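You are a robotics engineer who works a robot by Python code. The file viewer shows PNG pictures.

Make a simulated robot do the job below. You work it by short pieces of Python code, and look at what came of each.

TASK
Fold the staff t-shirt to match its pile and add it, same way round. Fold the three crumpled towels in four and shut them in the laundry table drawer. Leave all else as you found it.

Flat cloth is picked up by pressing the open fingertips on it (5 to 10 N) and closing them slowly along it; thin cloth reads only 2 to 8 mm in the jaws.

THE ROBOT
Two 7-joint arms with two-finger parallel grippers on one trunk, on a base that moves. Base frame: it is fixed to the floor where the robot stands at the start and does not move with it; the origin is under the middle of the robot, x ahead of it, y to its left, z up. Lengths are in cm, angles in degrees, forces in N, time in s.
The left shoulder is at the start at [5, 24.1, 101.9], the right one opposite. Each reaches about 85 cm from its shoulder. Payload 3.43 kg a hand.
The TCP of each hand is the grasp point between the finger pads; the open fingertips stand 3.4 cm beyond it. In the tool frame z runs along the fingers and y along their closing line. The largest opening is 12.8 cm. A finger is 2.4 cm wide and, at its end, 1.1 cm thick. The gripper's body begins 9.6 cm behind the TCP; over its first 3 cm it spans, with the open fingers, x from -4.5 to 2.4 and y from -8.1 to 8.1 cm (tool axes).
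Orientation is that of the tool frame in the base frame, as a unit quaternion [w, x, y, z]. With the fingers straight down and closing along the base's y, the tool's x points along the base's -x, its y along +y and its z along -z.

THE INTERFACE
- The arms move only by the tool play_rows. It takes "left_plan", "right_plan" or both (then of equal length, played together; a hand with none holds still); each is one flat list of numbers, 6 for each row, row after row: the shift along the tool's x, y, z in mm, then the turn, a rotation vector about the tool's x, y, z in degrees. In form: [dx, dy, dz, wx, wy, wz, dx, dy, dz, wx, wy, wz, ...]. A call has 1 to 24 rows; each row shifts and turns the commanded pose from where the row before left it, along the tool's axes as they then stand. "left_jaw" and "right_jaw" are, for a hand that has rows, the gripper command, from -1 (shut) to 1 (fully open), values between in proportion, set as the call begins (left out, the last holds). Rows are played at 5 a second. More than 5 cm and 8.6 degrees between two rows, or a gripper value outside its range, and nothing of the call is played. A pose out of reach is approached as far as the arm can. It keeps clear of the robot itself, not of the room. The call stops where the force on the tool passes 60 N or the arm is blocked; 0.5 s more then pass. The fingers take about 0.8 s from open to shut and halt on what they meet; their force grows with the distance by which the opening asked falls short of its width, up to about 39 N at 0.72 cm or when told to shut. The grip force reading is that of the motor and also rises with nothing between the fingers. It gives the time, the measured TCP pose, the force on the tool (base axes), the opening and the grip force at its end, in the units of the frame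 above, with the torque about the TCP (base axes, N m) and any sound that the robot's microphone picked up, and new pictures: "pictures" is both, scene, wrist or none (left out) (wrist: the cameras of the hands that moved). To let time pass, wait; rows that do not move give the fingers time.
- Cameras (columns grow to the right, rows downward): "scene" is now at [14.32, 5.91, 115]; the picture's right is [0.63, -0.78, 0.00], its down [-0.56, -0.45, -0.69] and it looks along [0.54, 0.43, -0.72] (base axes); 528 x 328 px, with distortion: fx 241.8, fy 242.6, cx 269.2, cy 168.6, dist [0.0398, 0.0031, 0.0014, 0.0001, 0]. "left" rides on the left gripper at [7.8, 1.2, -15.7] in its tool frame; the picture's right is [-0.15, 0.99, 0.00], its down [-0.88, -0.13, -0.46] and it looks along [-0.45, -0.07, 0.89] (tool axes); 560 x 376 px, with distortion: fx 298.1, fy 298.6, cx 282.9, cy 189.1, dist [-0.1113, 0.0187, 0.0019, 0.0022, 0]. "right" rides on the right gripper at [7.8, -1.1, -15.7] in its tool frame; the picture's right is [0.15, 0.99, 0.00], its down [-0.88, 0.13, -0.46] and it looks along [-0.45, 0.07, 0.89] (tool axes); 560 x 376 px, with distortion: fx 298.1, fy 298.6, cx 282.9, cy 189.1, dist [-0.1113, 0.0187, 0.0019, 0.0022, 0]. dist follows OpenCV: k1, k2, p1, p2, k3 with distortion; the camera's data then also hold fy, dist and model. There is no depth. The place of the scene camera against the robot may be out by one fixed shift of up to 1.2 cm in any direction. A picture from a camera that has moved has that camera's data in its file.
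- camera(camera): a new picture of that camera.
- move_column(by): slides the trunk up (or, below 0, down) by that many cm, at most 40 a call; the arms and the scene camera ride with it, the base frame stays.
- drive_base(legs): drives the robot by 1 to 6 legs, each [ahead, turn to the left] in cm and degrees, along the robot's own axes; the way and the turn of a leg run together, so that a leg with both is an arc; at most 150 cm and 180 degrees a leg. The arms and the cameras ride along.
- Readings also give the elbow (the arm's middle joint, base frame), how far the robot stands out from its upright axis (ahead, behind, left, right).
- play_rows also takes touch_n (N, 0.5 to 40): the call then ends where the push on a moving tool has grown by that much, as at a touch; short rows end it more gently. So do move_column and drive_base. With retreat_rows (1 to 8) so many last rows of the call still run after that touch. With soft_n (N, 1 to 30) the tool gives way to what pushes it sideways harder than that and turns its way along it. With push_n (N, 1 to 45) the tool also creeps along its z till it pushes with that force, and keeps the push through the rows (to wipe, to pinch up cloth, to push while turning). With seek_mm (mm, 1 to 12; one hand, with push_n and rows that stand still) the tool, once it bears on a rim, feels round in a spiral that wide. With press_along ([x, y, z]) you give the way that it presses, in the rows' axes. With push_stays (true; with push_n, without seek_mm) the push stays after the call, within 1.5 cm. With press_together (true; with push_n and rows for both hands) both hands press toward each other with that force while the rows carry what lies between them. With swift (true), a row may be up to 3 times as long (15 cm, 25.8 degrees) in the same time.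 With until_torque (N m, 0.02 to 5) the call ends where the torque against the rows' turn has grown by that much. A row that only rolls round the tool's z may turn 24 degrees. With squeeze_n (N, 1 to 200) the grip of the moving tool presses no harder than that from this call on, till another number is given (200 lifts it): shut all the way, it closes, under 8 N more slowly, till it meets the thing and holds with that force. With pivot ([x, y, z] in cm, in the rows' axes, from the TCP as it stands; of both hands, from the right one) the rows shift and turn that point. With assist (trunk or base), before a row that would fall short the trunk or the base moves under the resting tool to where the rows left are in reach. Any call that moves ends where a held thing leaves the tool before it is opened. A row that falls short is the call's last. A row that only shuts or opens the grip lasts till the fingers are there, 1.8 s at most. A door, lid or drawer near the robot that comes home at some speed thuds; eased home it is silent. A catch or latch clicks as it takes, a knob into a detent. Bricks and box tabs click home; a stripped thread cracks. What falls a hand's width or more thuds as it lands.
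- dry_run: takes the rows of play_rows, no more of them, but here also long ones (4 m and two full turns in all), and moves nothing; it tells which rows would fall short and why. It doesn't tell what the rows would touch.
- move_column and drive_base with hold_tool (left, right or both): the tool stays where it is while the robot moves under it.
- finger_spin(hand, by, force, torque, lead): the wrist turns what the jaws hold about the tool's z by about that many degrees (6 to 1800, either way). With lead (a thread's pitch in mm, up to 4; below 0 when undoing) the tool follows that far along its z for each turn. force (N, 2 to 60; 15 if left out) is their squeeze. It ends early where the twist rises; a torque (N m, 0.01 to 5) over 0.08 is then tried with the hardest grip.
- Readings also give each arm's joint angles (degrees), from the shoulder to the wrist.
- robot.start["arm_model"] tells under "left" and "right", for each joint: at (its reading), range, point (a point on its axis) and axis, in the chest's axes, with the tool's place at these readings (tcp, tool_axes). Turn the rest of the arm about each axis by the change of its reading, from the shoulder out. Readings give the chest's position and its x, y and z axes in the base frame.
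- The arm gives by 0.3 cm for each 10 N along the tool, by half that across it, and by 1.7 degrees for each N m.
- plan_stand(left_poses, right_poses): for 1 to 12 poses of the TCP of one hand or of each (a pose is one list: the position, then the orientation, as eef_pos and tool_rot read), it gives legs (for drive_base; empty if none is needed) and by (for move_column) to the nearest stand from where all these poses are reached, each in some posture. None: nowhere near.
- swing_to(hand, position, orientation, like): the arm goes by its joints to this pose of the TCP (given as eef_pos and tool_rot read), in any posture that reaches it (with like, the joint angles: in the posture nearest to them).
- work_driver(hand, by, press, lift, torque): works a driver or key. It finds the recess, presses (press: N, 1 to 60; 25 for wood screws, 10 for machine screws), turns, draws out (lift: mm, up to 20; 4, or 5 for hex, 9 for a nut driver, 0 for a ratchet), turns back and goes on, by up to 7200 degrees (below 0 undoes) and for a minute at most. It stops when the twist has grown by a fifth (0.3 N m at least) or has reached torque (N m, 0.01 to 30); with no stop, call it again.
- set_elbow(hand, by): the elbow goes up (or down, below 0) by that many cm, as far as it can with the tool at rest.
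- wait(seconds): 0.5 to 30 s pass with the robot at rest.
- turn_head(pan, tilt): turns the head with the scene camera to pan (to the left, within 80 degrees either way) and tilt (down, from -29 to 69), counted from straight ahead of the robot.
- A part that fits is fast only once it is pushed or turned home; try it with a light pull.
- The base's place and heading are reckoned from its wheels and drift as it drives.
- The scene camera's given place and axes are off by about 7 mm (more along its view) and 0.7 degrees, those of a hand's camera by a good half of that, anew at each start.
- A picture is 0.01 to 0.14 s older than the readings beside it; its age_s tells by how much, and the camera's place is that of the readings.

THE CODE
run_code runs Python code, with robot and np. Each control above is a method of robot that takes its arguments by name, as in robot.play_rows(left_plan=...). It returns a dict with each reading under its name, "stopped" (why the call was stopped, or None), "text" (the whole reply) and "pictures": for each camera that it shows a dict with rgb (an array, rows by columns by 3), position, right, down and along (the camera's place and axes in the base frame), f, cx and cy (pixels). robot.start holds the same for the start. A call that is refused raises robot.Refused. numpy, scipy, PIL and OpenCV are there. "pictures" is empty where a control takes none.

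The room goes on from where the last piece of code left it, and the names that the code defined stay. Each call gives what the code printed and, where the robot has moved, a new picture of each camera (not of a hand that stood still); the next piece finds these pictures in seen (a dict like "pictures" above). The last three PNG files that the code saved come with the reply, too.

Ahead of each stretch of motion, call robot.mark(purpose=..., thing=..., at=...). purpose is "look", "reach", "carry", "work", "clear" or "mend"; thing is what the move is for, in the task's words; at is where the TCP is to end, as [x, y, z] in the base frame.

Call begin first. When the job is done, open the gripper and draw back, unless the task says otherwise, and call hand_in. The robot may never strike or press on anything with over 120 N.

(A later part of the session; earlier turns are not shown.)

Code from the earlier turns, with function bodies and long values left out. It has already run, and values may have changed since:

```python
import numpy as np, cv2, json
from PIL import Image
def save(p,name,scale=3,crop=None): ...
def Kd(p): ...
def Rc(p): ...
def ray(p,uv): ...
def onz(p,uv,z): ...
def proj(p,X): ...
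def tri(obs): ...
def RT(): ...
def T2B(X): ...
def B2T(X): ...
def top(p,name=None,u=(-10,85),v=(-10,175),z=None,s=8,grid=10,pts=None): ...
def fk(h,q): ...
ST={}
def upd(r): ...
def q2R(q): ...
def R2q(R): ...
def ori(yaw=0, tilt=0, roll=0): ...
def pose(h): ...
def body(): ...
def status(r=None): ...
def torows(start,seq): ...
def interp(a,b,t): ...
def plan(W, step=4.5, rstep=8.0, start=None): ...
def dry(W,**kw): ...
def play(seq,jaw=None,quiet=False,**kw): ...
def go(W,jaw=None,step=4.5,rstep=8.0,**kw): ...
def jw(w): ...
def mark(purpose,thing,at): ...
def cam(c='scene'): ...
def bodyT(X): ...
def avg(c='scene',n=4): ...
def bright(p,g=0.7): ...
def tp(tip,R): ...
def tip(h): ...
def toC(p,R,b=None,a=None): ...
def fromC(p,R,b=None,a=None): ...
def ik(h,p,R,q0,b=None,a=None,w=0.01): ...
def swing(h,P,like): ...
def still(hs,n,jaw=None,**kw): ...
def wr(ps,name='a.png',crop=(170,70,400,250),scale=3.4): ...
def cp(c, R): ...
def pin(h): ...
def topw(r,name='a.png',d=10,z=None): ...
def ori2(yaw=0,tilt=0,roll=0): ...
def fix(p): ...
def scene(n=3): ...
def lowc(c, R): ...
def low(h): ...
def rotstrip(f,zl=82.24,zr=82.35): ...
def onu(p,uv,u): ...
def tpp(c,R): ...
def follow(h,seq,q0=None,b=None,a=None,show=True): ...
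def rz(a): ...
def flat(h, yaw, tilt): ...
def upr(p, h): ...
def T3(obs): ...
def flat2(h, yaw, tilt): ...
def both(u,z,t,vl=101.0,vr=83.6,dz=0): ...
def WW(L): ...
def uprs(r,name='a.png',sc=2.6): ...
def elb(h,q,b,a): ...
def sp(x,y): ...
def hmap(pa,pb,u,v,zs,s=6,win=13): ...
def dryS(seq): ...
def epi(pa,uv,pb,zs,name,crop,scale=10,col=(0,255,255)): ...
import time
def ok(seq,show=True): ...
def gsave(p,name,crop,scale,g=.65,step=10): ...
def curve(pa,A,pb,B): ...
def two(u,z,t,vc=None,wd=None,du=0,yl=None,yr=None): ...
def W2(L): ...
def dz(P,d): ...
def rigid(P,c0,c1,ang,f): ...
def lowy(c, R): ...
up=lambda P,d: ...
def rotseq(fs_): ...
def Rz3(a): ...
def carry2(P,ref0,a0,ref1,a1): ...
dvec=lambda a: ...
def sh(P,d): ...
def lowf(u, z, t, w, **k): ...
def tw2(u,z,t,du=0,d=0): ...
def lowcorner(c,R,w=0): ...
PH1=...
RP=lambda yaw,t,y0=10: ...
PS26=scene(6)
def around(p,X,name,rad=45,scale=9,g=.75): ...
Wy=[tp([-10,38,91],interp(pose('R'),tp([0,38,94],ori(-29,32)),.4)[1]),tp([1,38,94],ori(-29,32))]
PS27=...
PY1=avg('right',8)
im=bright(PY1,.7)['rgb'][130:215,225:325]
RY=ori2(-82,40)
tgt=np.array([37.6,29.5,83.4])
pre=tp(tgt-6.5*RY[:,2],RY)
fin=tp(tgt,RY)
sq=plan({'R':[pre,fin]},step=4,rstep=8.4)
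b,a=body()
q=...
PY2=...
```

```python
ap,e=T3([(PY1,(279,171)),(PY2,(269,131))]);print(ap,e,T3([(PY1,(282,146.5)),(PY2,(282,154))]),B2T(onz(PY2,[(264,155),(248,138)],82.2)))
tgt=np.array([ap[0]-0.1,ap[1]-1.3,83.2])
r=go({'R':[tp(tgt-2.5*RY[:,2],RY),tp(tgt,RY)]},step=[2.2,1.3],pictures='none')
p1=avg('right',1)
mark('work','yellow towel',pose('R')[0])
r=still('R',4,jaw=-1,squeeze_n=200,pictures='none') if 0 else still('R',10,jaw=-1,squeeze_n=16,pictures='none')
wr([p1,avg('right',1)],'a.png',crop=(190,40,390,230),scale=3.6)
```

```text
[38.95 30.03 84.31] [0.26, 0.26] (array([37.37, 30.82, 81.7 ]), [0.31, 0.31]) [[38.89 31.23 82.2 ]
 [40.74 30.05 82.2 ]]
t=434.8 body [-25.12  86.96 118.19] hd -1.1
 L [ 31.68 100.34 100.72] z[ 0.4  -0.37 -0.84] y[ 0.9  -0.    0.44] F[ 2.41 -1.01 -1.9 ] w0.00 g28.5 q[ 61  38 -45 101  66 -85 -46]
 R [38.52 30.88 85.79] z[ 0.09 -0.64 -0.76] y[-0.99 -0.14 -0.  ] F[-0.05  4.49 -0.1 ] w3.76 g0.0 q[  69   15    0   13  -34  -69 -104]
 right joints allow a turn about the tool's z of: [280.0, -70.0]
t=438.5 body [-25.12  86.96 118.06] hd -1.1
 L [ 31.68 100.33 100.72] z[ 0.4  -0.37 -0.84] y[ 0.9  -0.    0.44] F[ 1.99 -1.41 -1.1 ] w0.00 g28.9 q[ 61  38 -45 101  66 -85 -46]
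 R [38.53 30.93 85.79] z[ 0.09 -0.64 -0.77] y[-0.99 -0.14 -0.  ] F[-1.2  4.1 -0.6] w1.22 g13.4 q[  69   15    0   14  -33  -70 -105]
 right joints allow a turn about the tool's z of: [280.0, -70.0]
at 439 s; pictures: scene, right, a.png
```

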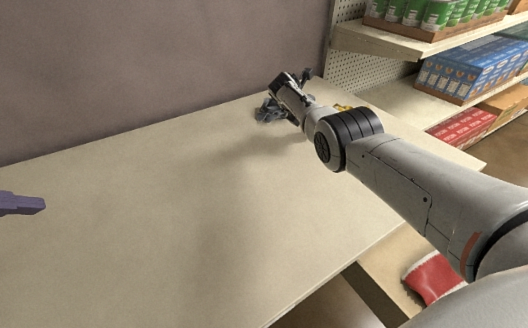

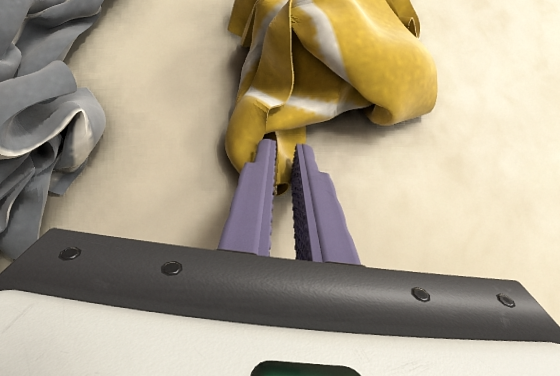

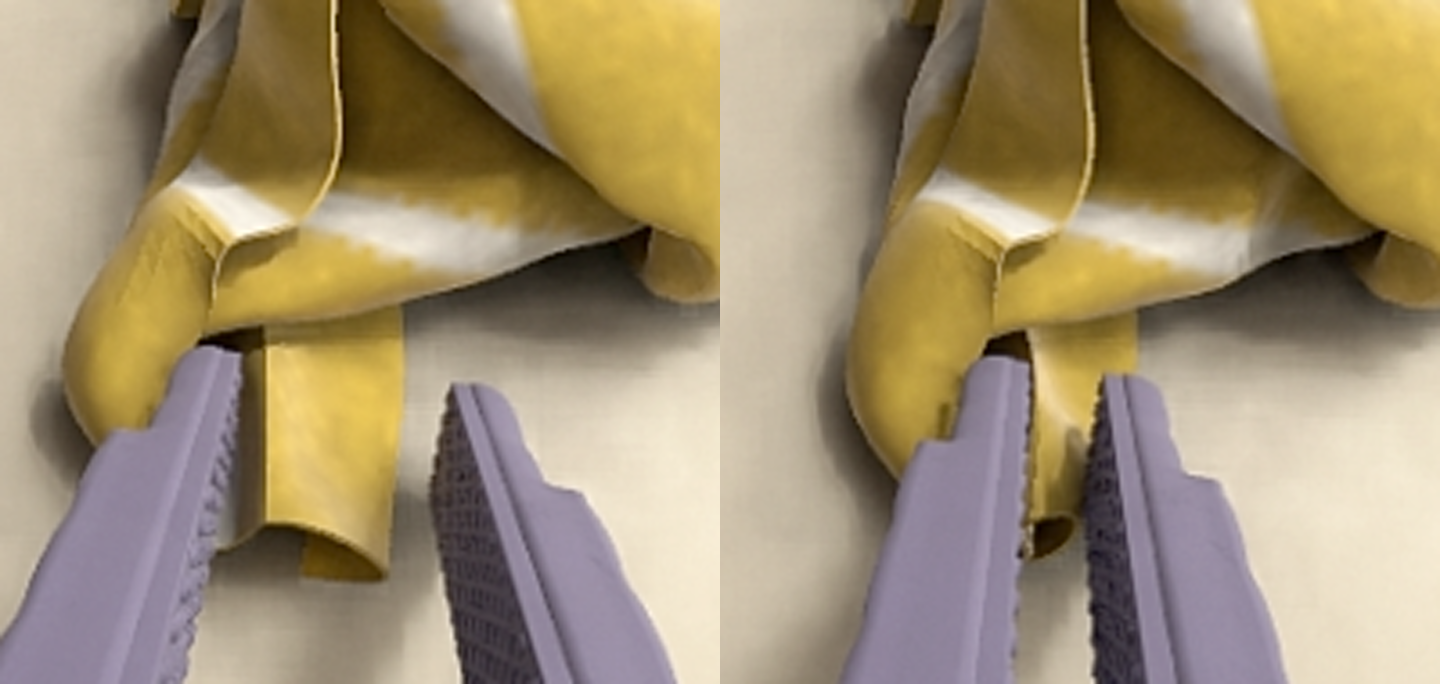

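```python
pr=pose('R');pl=pose('L')
Rh=flat2('R',-10,78)
Wr=[(pr[0]+[-.5,1,7],pr[1]),tp([35,42,106],interp(pr,(pr[0],Rh),.35)[1]),tp([36,62,124],interp(pr,(pr[0],Rh),.75)[1]),tp([38,78,140],Rh)]
sr=plan({'R':Wr},step=[2.5,4,4.5,4.5])['R'];n=len(sr)
Lp=tp([27,104,100],ori(-35,62))
sq={'L':[interp(pl,Lp,min(1,(i+1)/(n-4))) for i in range(n)],'R':sr}
print(follow('R',sr,show=False),follow('L',sq['L'],show=False))
if ok(sq):
    mark('carry','yellow towel',[18,78,141])
    r=play(sq,jaw={'L':jw(3.2)},pictures='none')
    if not r['stopped']:
        r=upd(robot.drive_base(legs=[[-18,0]]));r=upd(robot.turn_head(pan=0,tilt=34));status(r);time.sleep(3)
        PS28=scene(2);PR28=avg('right',2);PL28=avg('left',2)
        gsave(PS28,'a.png',(200,0,380,300),3.5);gsave(PR28,'b.png',(240,40,560,280),3.5,step=20)
```

```text
(array([  84.09,  -21.  ,  -15.9 ,   86.94,  -27.23, -100.94,  -75.6 ]), 0.02655015216443566) (array([ 13.12,  55.51, -11.93, 132.04,  54.24, -53.26,  12.08]), 0.0036592055672282804)
DRY(20): every row is in reach
t=443.5 body [-25.12  86.96 118.12] hd -1.1
 L [ 24.54 105.7  101.62] z[ 0.72 -0.51 -0.47] y[0.57 0.82 0.  ] F[ 2.76 -0.91 -1.1 ] w3.20 g0.1 q[ 14  57 -13 132  54 -52  13]
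 R [ 34.8   78.51 140.75] z[ 0.96 -0.17 -0.21] y[-0.21  0.   -0.98] F[ 2.15  4.89 -6.  ] w0.28 g15.8 q[  87  -14  -23   87  -17 -104  -68]
 left joints allow a turn about the tool's z of: [210.0, -210.0] | right joints allow a turn about the tool's z of: [20.0, -160.0]
t=447.2 body [-43.48  87.53 118.12] hd -1.5
 L [  6.09 105.91 101.63] z[ 0.72 -0.51 -0.47] y[0.58 0.82 0.  ] F[ 2.7   0.67 -1.7 ] w3.20 g0.1 q[ 14  57 -13 132  54 -52  13]
 R [ 16.38  78.67 140.74] z[ 0.96 -0.17 -0.21] y[-0.21  0.   -0.98] F[ 3.03  4.33 -6.4 ] w0.28 g16.5 q[  87  -14  -23   87  -17 -104  -68]
at 452 s; pictures: scene, right, left, a.png, b.png
```

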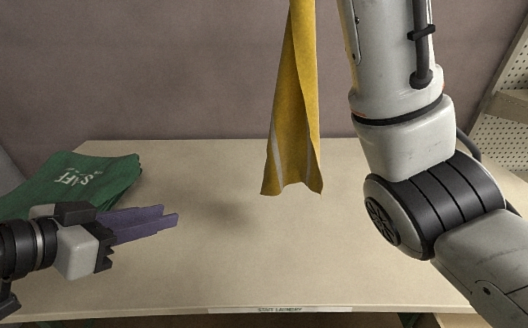

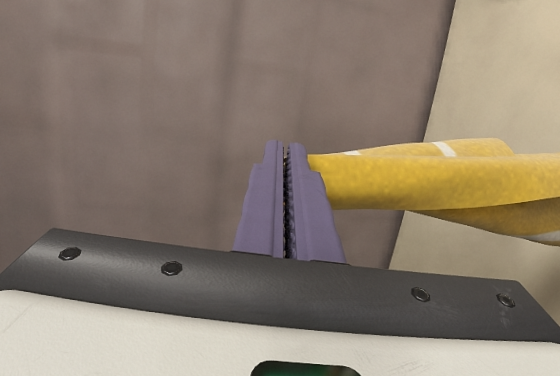

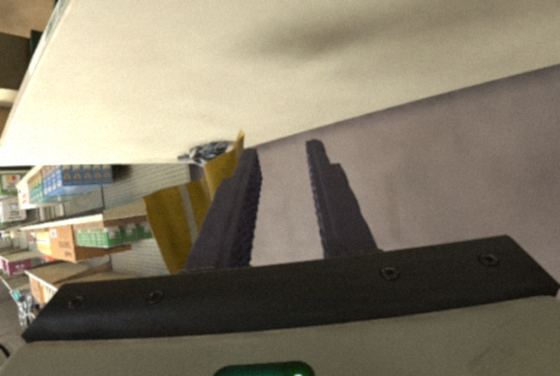

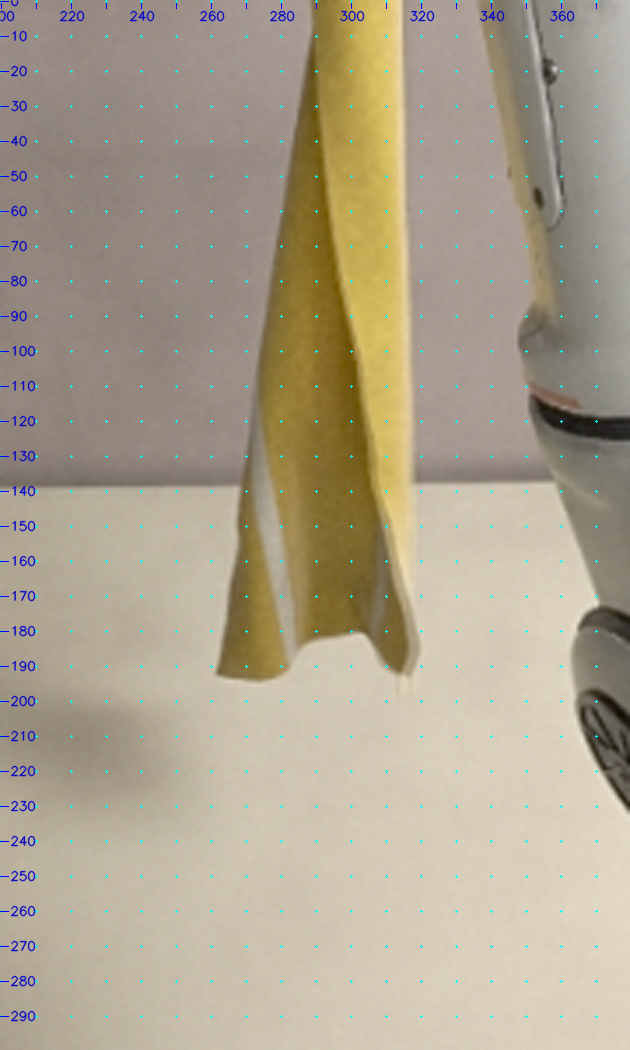

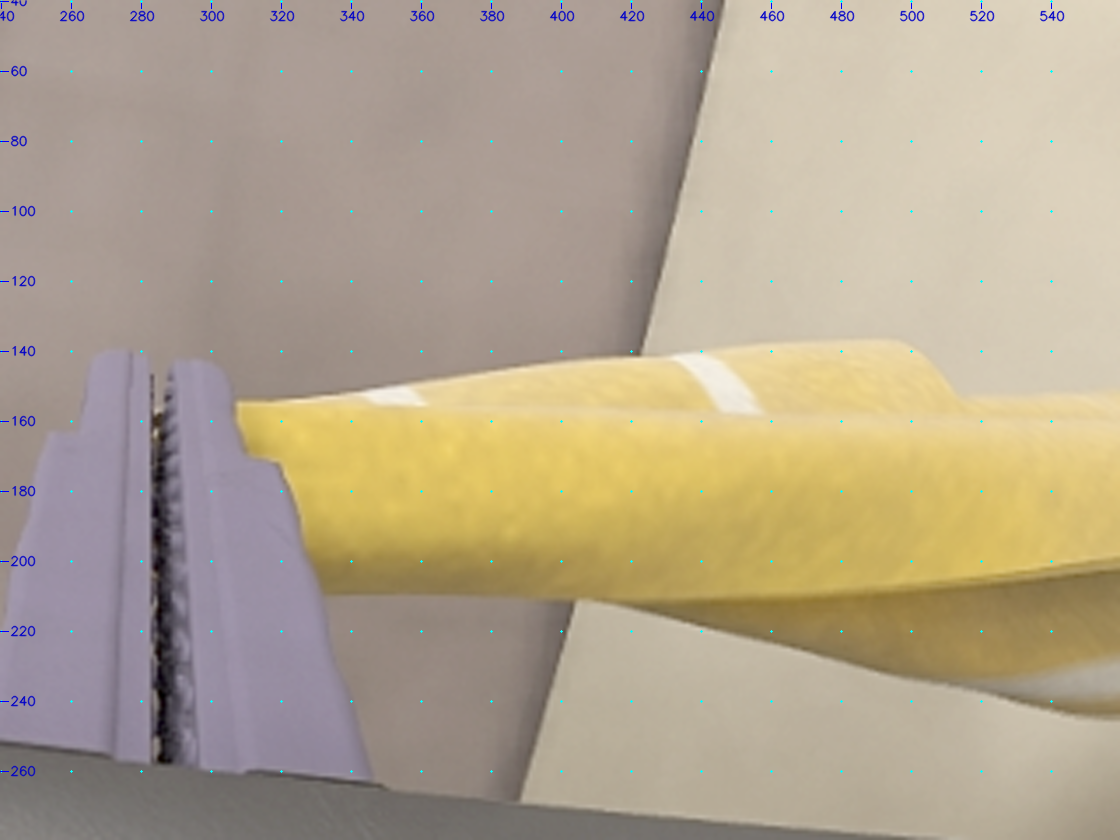

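```python
PS28=scene(3);PL28=avg('left',3);PR28=avg('right',2)
gsave(PS28,'a.png',(250,120,340,215),10,step=5);gsave(PL28,'b.png',(120,115,270,285),6)
print(T3([(PS28,(315,198)),(PL28,(145,196))]),tip('R'))
```

```text
(array([12.68, 75.03, 99.59]), [0.17, 0.17]) [ 19.65  78.09 140.03]
at 452 s; pictures: a.png, b.png
```

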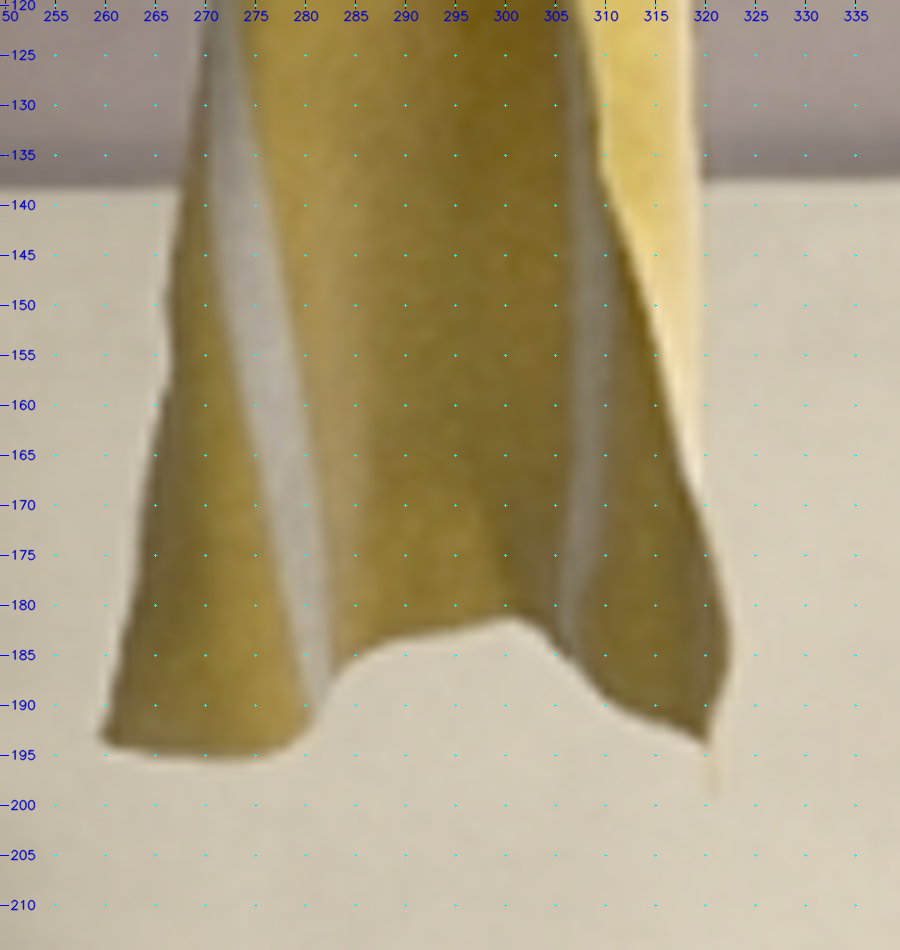

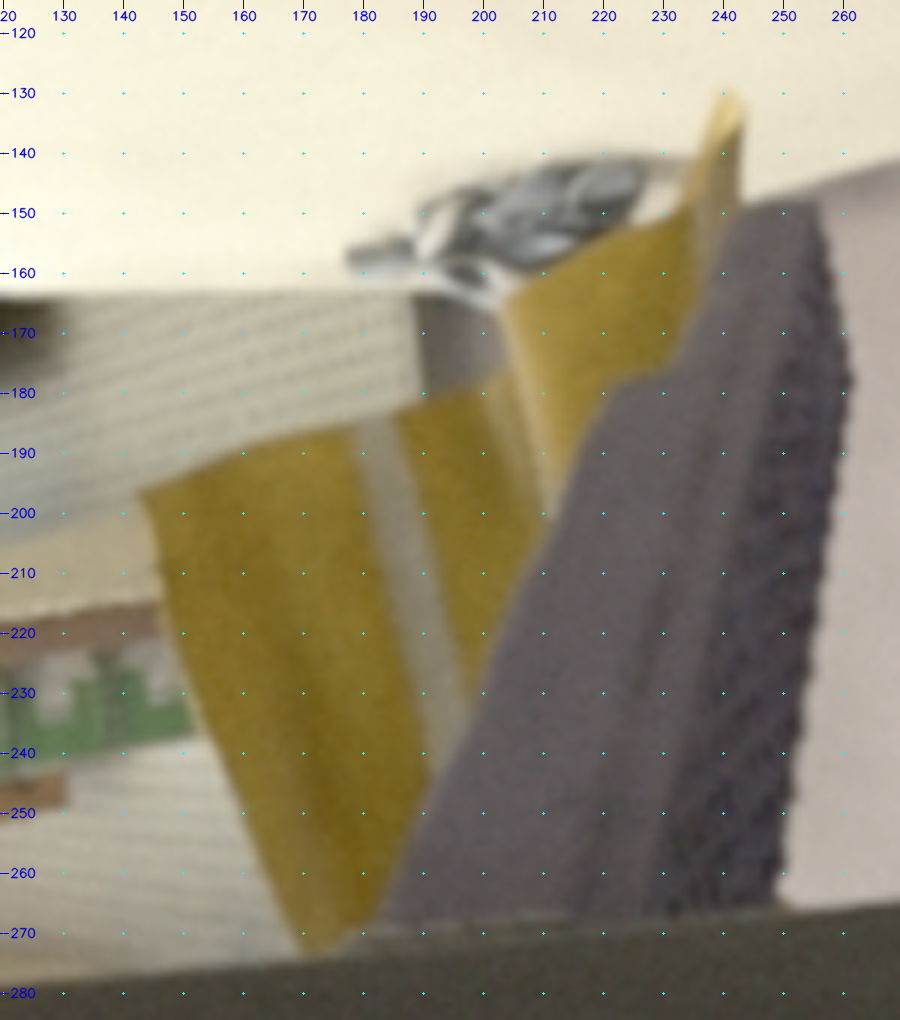

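```python
print(T3([(PS28,(320,194)),(PL28,(142,196))]),T3([(PS28,(306.5,185)),(PL28,(182,184))]),T3([(PS28,(311,190)),(PL28,(163,188))]))
print(B2T(ST['right_elbow']))
for i in range(3):
    time.sleep(1.0);p=scene(1);m=(p['rgb'][150:210,290:340].astype(int));yel=(m[...,0]-m[...,2]>55)
    ys,xs=np.nonzero(yel);print(xs.max()+290,ys.max()+150)
```

```text
(array([13.14, 73.77, 99.76]), [0.59, 0.59]) (array([18.67, 75.79, 98.32]), [0.25, 0.25]) (array([15.84, 75.18, 98.83]), [0.46, 0.46])
[ -8.89  70.48 118.3 ]
322 196
323 195
323 195
at 452 s; pictures: none, as the robot has not moved
```

```python
for yw in (2,-6,-14):
    RL=ori(yw,106);tg=np.array([15.9,74.7,101.4])
    A=tp(tg-7.5*RL[:,2],RL);B_=tp(tg,RL)
    sq=plan({'L':[tp([8,88,100],ori(-25,88)),A,B_]},step=4);print(yw,follow('L',sq['L'],show=False))
    if ok(sq):
        mark('reach','corner of yellow towel',B_[0])
        r=go({'L':[tp([8,88,100],ori(-25,88)),A]},step=4,jaw={'L':jw(3.6)},pictures='none')
        PS29=scene(2);PL29=avg('left',3)
        gsave(PS29,'a.png',(260,140,370,250),8,step=5);gsave(PL29,'b.png',(190,40,400,270),4.5)
        break
```

```text
2 (array([  20.98,  -21.  ,  -51.29,   68.34, -100.23,  -57.45,   91.37]), 0.07079476059410177)
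DRY(12): every row is in reach
t=456.4 body [-43.48  87.52 118.06] hd -1.5
 L [ 5.61 74.33 98.31] z[0.96 0.04 0.28] y[-0.04  1.   -0.  ] F[ 2.04 -0.49 -1.4 ] w3.60 g0.1 q[ 27 -12 -76  76 -82 -80  89]
 R [ 16.38  78.67 140.75] z[ 0.96 -0.17 -0.21] y[-0.21  0.   -0.98] F[ 2.81  5.01 -6.4 ] w0.28 g16.5 q[  87  -14  -23   87  -17 -104  -68]
 left joints allow a turn about the tool's z of: [270.0, -20.0]
at 456 s; pictures: scene, left, a.png, b.png
```

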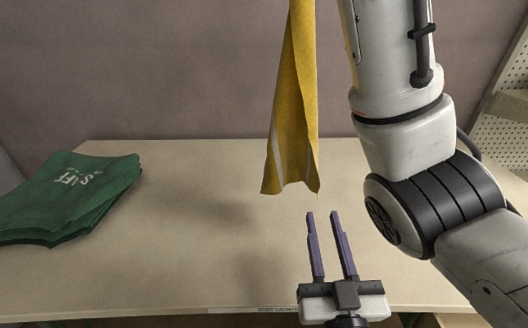

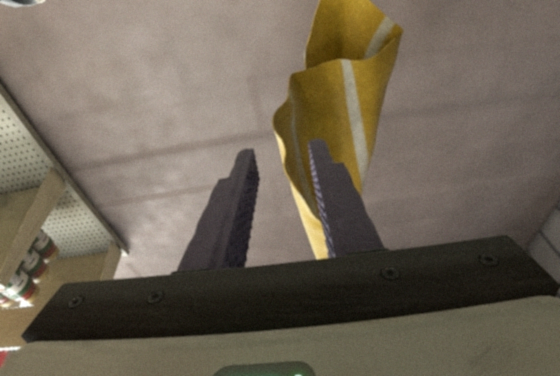

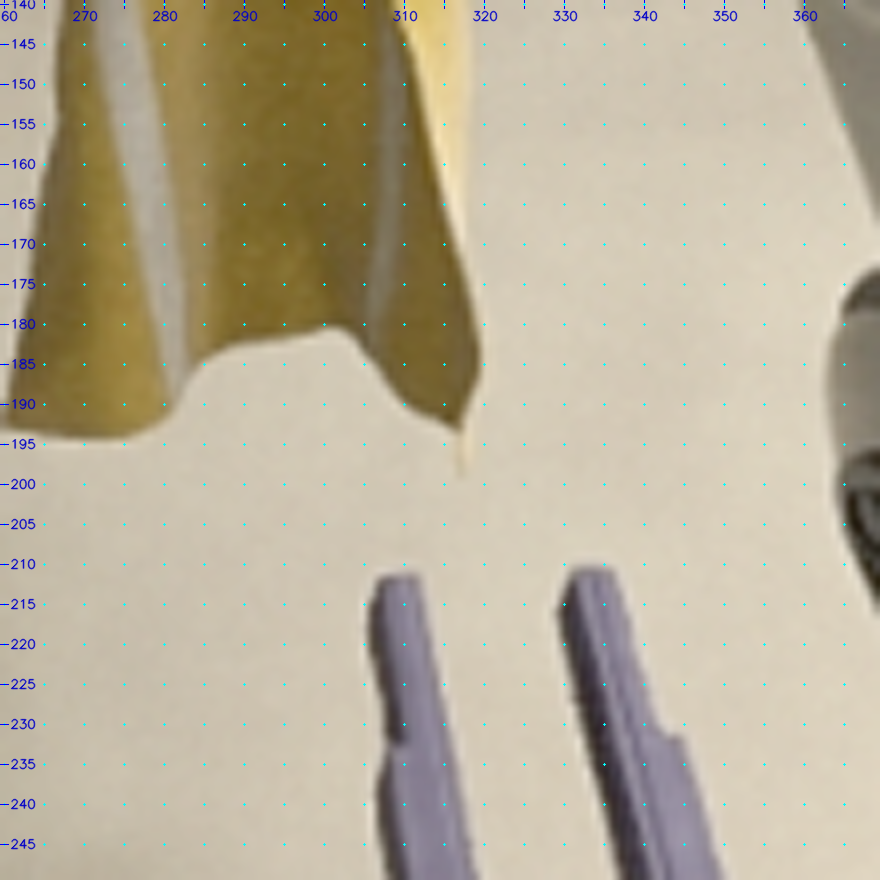

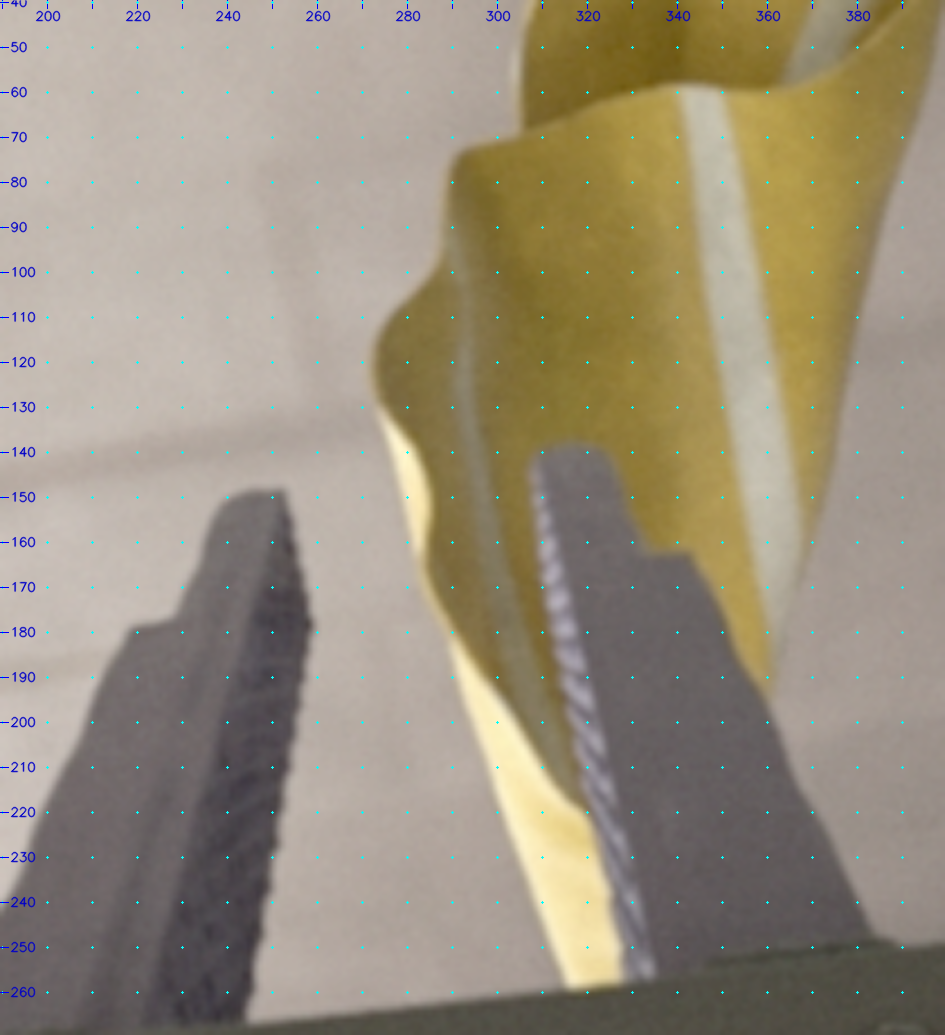

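```python
E=curve(PS29,[(317.3,198.5),(317,193),(319.3,185)],PL29,[(273,122),(276,133),(283,143),(285,155),(283,165),(290,180)])
print(T3([(PS29,(306,184)),(PL29,(290,92))]))
c=E[0];tg=c+3.0*RL[:,2]+[0,0.1,1.0]
print(tg)
sq=plan({'L':[tp(tg,RL)]},step=2)
if abs(c[0]-12.7)<2 and abs(c[1]-74.7)<1.3 and ok(sq):
    r=play(sq,pictures='none')
    p1=avg('left',1);s1=scene(1)
    mark('work','corner of yellow towel',pose('L')[0])
    r=still('L',11,jaw=-1,squeeze_n=16,pictures='none')
    if ST['left_grip_force']<8: r=still('L',2,jaw=-1,pictures='none')
    wr([p1,avg('left',1)],'a.png',crop=(200,60,380,240),scale=4);wr([s1,scene(1)],'b.png',crop=(280,150,350,230),scale=9)
```

```text
(317.3, 198.5) [283. 143.] [12.4  74.68 99.85] [0.0, 0.0]
(317, 193) [282. 142.] [ 13.48  74.61 100.44] [0.0, 0.0]
(319.3, 185) [289. 178.] [ 12.29  74.7  103.49] [0.0, 0.0]
(array([18.86, 76.  , 98.7 ]), [0.0, 0.0])
[ 15.28  74.88 101.67]
DRY(4): every row is in reach
t=457.8 body [-43.48  87.52 118.06] hd -1.5
 L [ 12.01  74.79 100.75] z[0.96 0.03 0.27] y[-0.03  1.    0.  ] F[ 1.81 -0.21 -3.4 ] w3.60 g0.2 q[ 34 -13 -70  71 -78 -73  90]
 R [ 16.38  78.66 140.74] z[ 0.96 -0.17 -0.21] y[-0.21  0.   -0.98] F[ 2.95  4.77 -6.3 ] w0.28 g16.3 q[  87  -14  -23   87  -17 -104  -68]
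 left joints allow a turn about the tool's z of: [290.0, -80.0]
t=462.0 body [-43.48  87.53 118.06] hd -1.5
 L [ 12.03  74.79 100.73] z[0.96 0.03 0.27] y[-0.04  1.    0.  ] F[ 1.72 -0.19 -3.3 ] w0.21 g15.9 q[ 34 -13 -70  71 -78 -73  90]
 R [ 16.38  78.67 140.74] z[ 0.96 -0.17 -0.21] y[-0.21  0.   -0.98] F[ 2.8  4.6 -6.4] w0.28 g16.6 q[  87  -14  -23   87  -17 -104  -68]
 left joints allow a turn about the tool's z of: [290.0, -80.0]
at 462 s; pictures: scene, left, a.png, b.png
```

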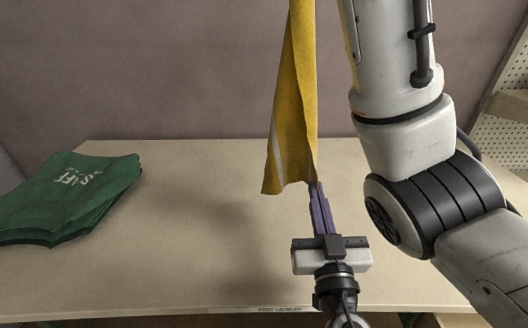

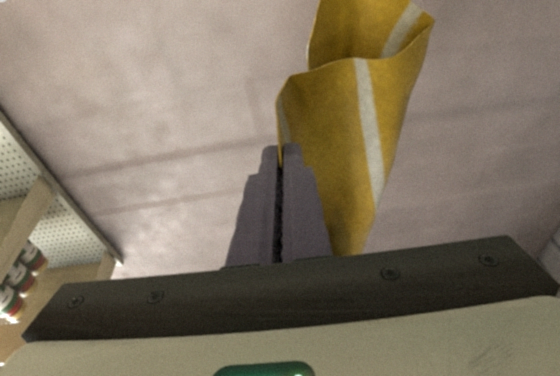

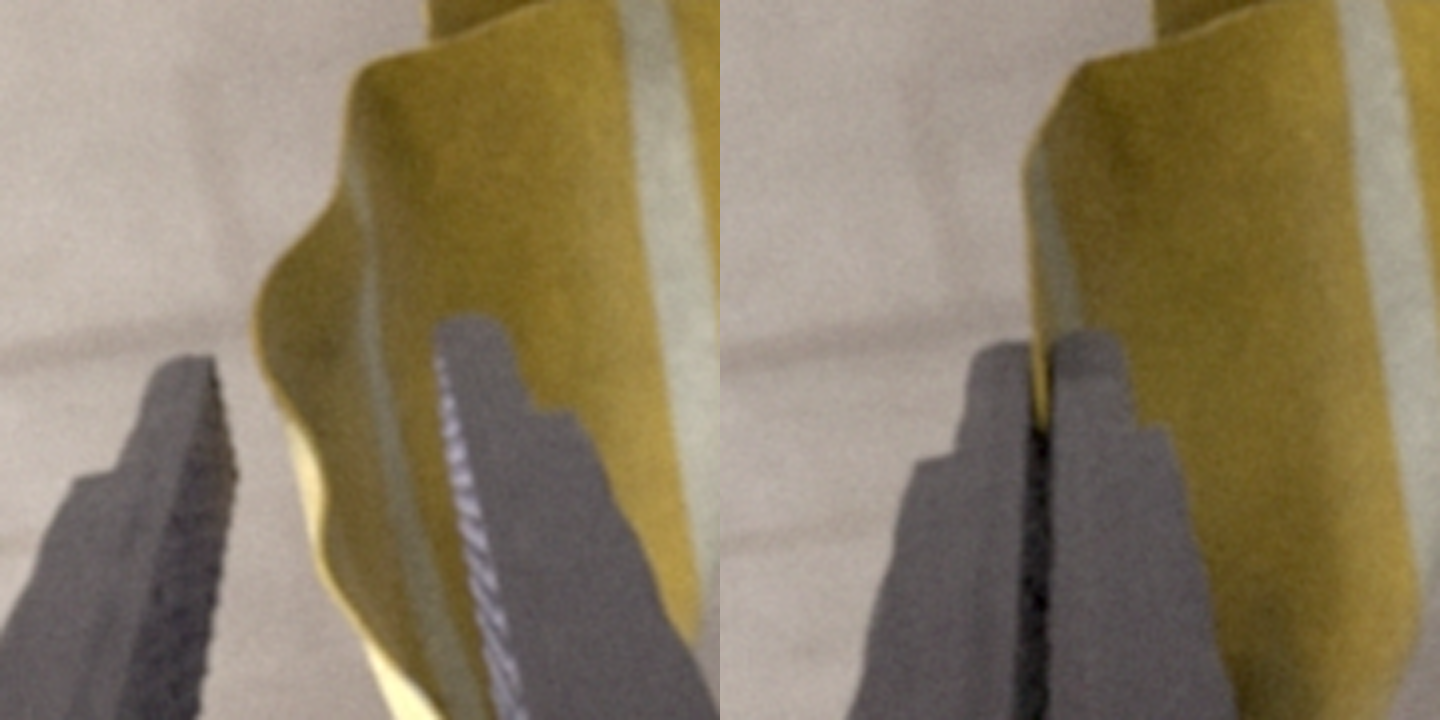

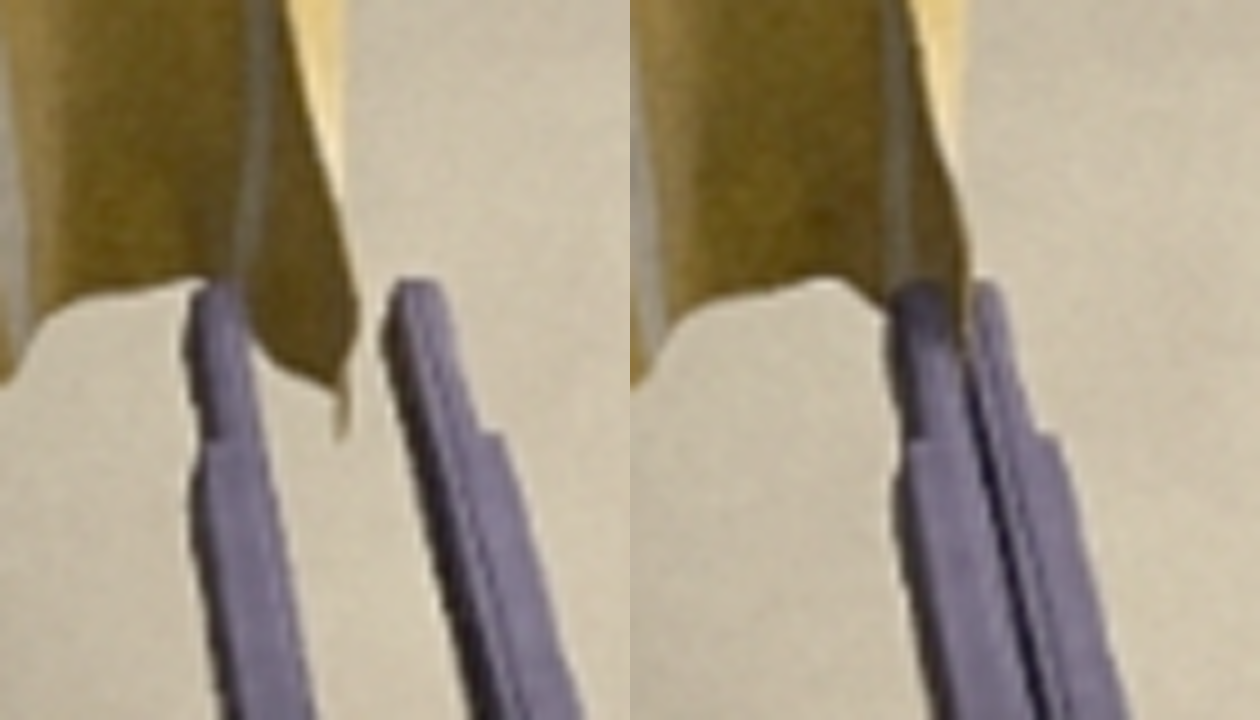

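```python
pl,pr=pose('L'),pose('R')
Le=tp([22,93,142],flat2('L',8,80));Re=tp([14,82,106],ori(18,98))
W={'L':[tp([16,88,108],interp(pl,Le,.3)[1]),tp([19,99,122],interp(pl,Le,.65)[1]),tp([21,98,135],interp(pl,Le,.9)[1]),Le],
   'R':[tp([20,69,135],interp(pr,Re,.2)[1]),tp([19,66,123],interp(pr,Re,.5)[1]),tp([16,72,111],interp(pr,Re,.8)[1]),Re]}
sq=plan(W,step=4)
print([round(np.linalg.norm(a[0]+3.4*a[1][:,2]-b[0]-3.4*b[1][:,2]),1) for a,b in zip(sq['L'],sq['R'])])
for h in 'LR': print(follow(h,sq[h],show=False))
if ok(sq):
    mark('carry','yellow towel',Le[0])
    r=play(sq,pictures='none');time.sleep(1)
    PS30=scene(2);PR30=avg('right',2)
    gsave(PS30,'a.png',(170,0,370,280),3.5);gsave(PR30,'b.png',(120,0,440,280),3.5,step=20)
```

```text
[np.float64(35.8), np.float64(33.9), np.float64(33.0), np.float64(33.3), np.float64(31.0), np.float64(29.7), np.float64(29.7), np.float64(30.8), np.float64(33.0), np.float64(31.7), np.float64(31.7), np.float64(33.1), np.float64(35.7), np.float64(35.5), np.float64(36.4), np.float64(38.5)]
(array([103.26,   3.72, -50.08,  79.83,  13.57, -99.46, -42.45]), 0.01082560495782945)
(array([ -3.26, -21.  , -10.66, 120.95,  23.93, -29.55, -41.27]), 0.00682753558763912)
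DRY(16): every row is in reach
t=467.3 body [-43.48  87.53 118.18] hd -1.5
 L [ 18.63  92.43 142.61] z[ 0.98  0.14 -0.17] y[ 0.17 -0.    0.98] F[ 2.5  -0.73 -3.7 ] w0.21 g15.8 q[ 102    3  -48   80   12 -100  -44]
 R [ 10.95  80.96 105.53] z[0.94 0.31 0.14] y[-0.31  0.95 -0.  ] F[ 3.43  5.36 -6.3 ] w0.29 g16.7 q[  4   3 -25 120 -13 -26  15]
 left joints allow a turn about the tool's z of: [160.0, -130.0] | right joints allow a turn about the tool's z of: [10.0, -310.0]
at 470 s; pictures: scene, right, left, a.png, b.png
```

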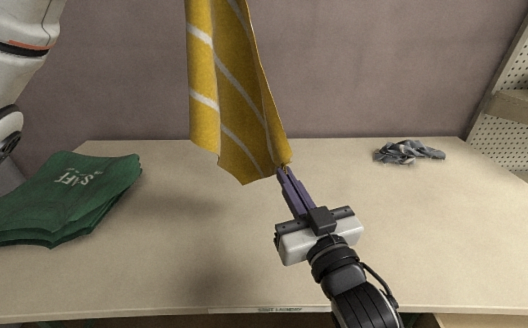

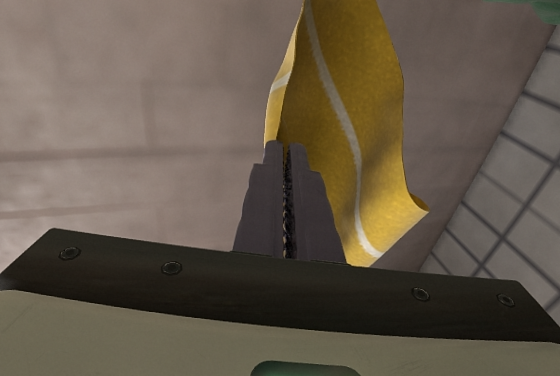

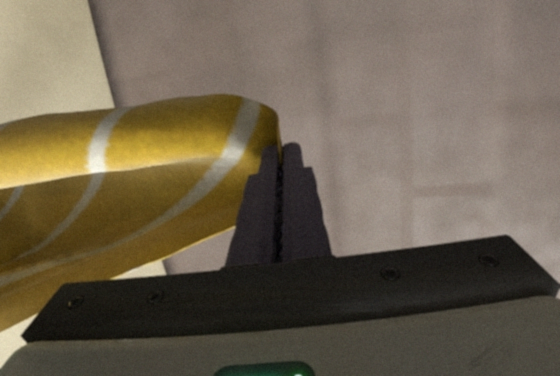

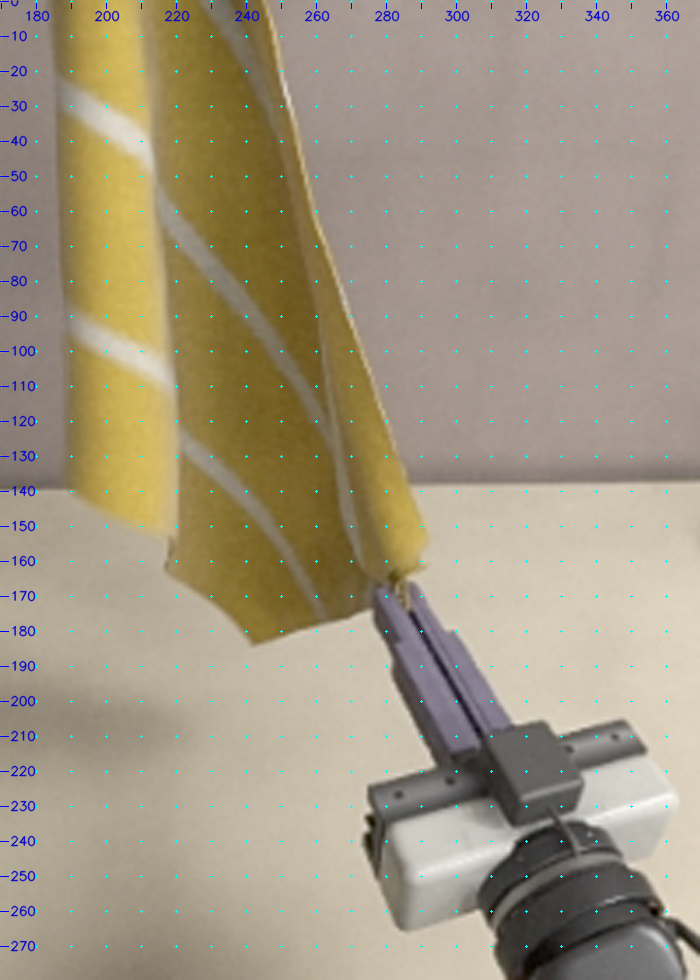

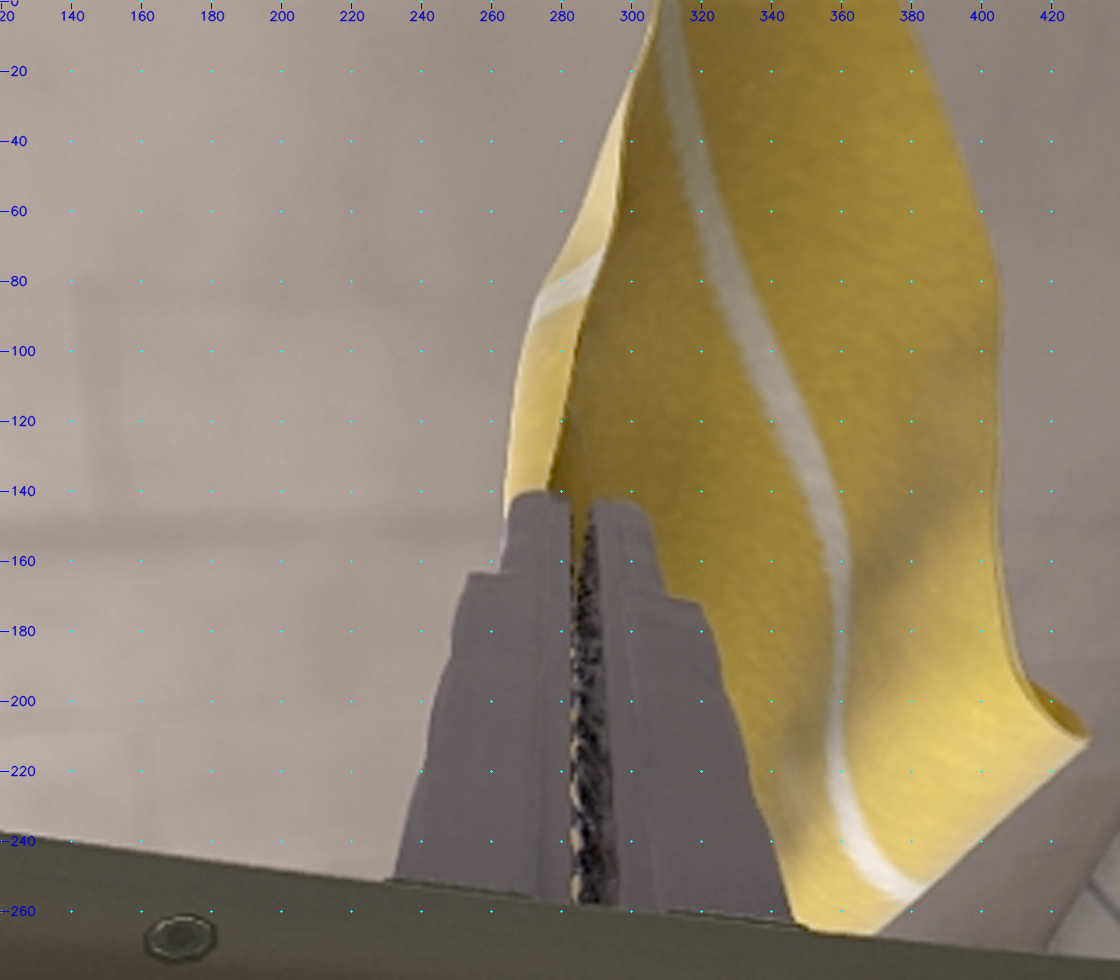

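```python
mark('clear','yellow towel',pose('R')[0])
r=go({'R':[tp([12.5,83,104.5],ori(22,100))]},jaw={'R':jw(3.6)},squeeze_n=200,step=1,pictures='none');time.sleep(3)
PS30=scene(2);PR30=avg('right',2)
gsave(PS30,'a.png',(170,40,330,240),5);gsave(PR30,'b.png',(160,0,480,280),3.5,step=20)
```

```text
t=471.2 body [-43.48  87.52 118.18] hd -1.5
 L [ 18.63  92.45 142.63] z[ 0.98  0.14 -0.17] y[ 0.17 -0.    0.99] F[ 2.59 -0.75 -3.  ] w0.21 g16.1 q[ 102    3  -48   80   12 -100  -44]
 R [  9.35  81.77 103.93] z[0.91 0.37 0.17] y[-0.37  0.93  0.  ] F[ 3.64  3.94 -5.5 ] w3.59 g0.1 q[  2   6 -26 120 -11 -20  16]
 right joints allow a turn about the tool's z of: [30.0, -310.0]
at 474 s; pictures: scene, right, a.png, b.png
```

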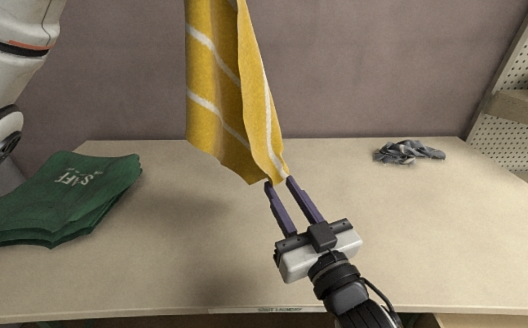

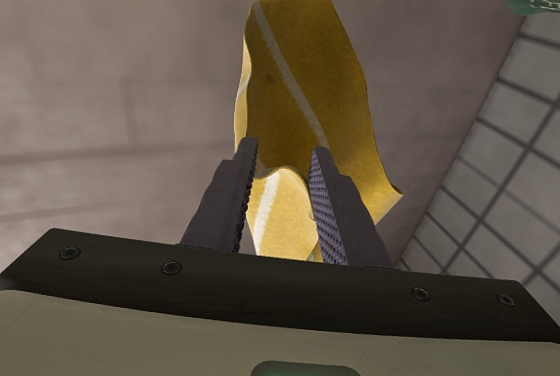

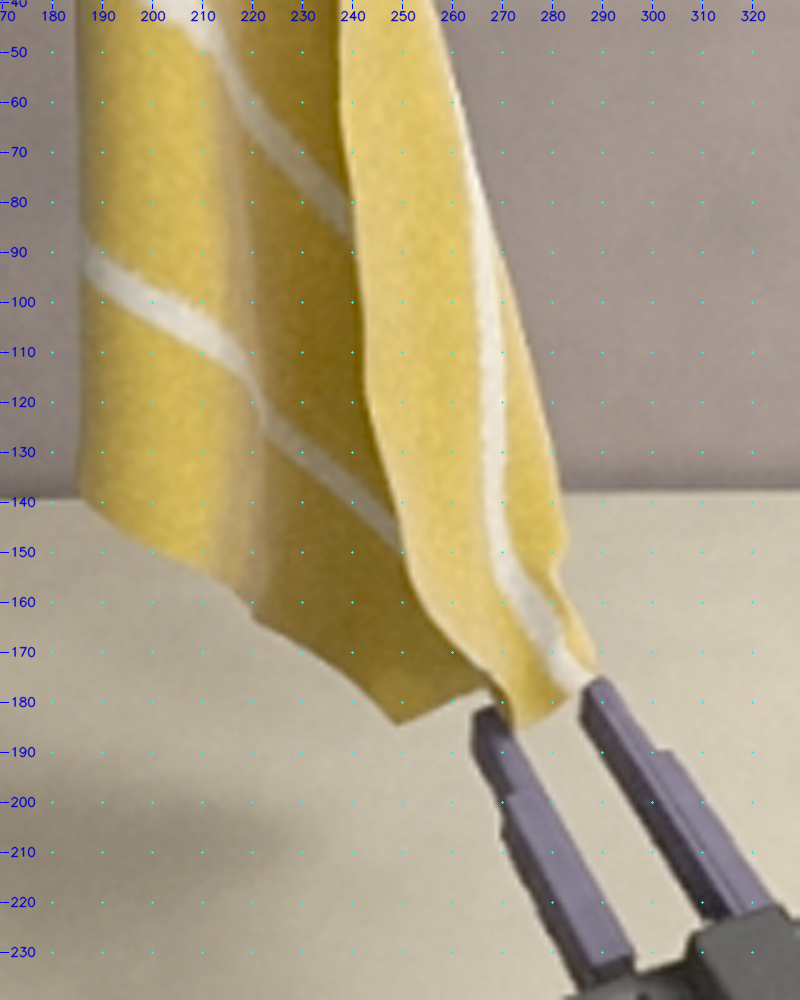

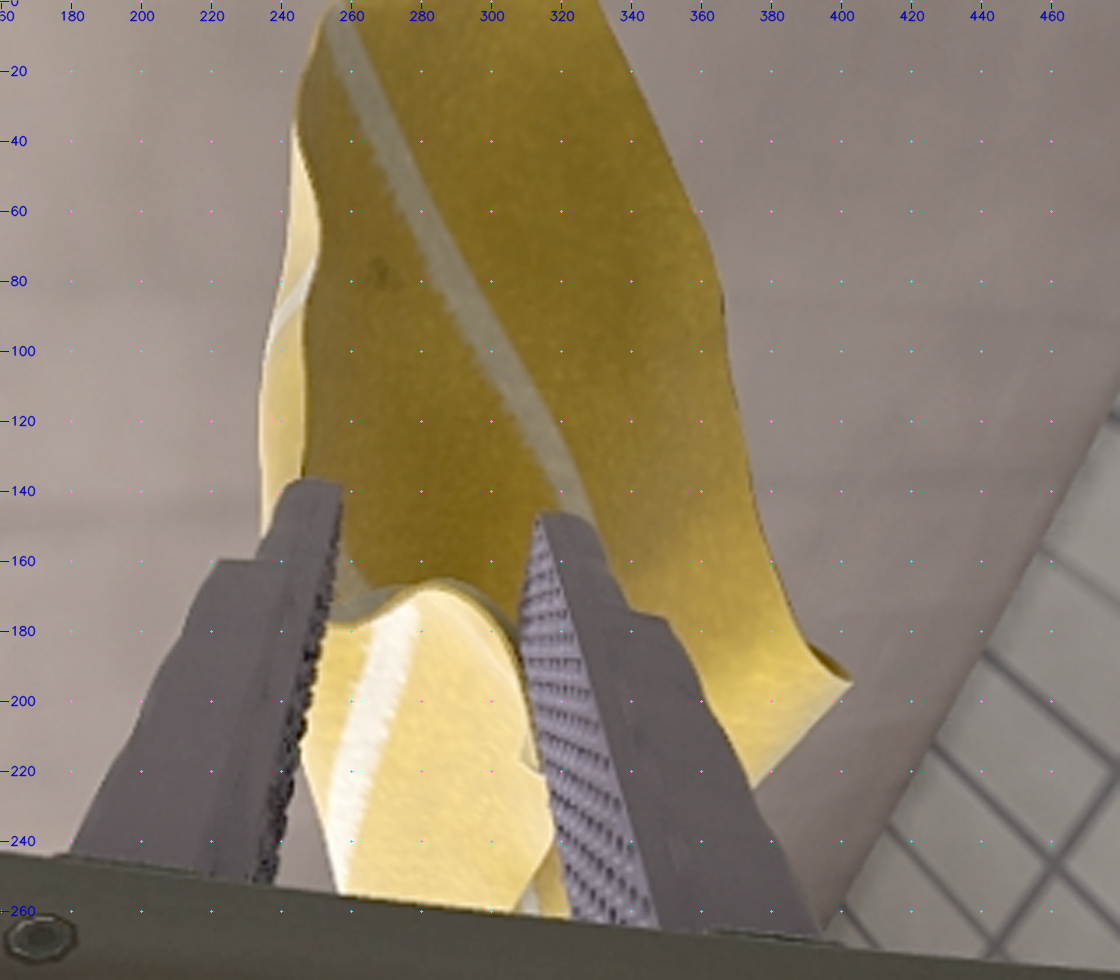

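```python
r=go({'R':[tp([10.5,84.5,101],ori(22,100))]},jaw={'R':jw(4.4)},step=1.5,pictures='none');time.sleep(3)
r=upd(robot.wait(seconds=2))
PS30=scene(2);PR30=avg('right',2)
gsave(PS30,'a.png',(170,40,330,240),5);gsave(PR30,'b.png',(160,0,480,280),3.5,step=20)
```

```text
t=475.7 body [-43.48  87.53 118.14] hd -1.5
 L [ 18.61  92.44 142.64] z[ 0.98  0.14 -0.17] y[ 0.17 -0.    0.99] F[ 2.62 -0.66 -2.9 ] w0.21 g16.3 q[ 102    3  -48   80   12 -100  -44]
 R [  7.35  83.27 100.37] z[0.91 0.37 0.18] y[-0.37  0.93 -0.  ] F[ 1.79  5.1  -4.3 ] w4.39 g0.1 q[ -5   4 -27 117 -22 -12  22]
 right joints allow a turn about the tool's z of: [0.0, -310.0]
at 482 s; pictures: scene, right, a.png, b.png
```

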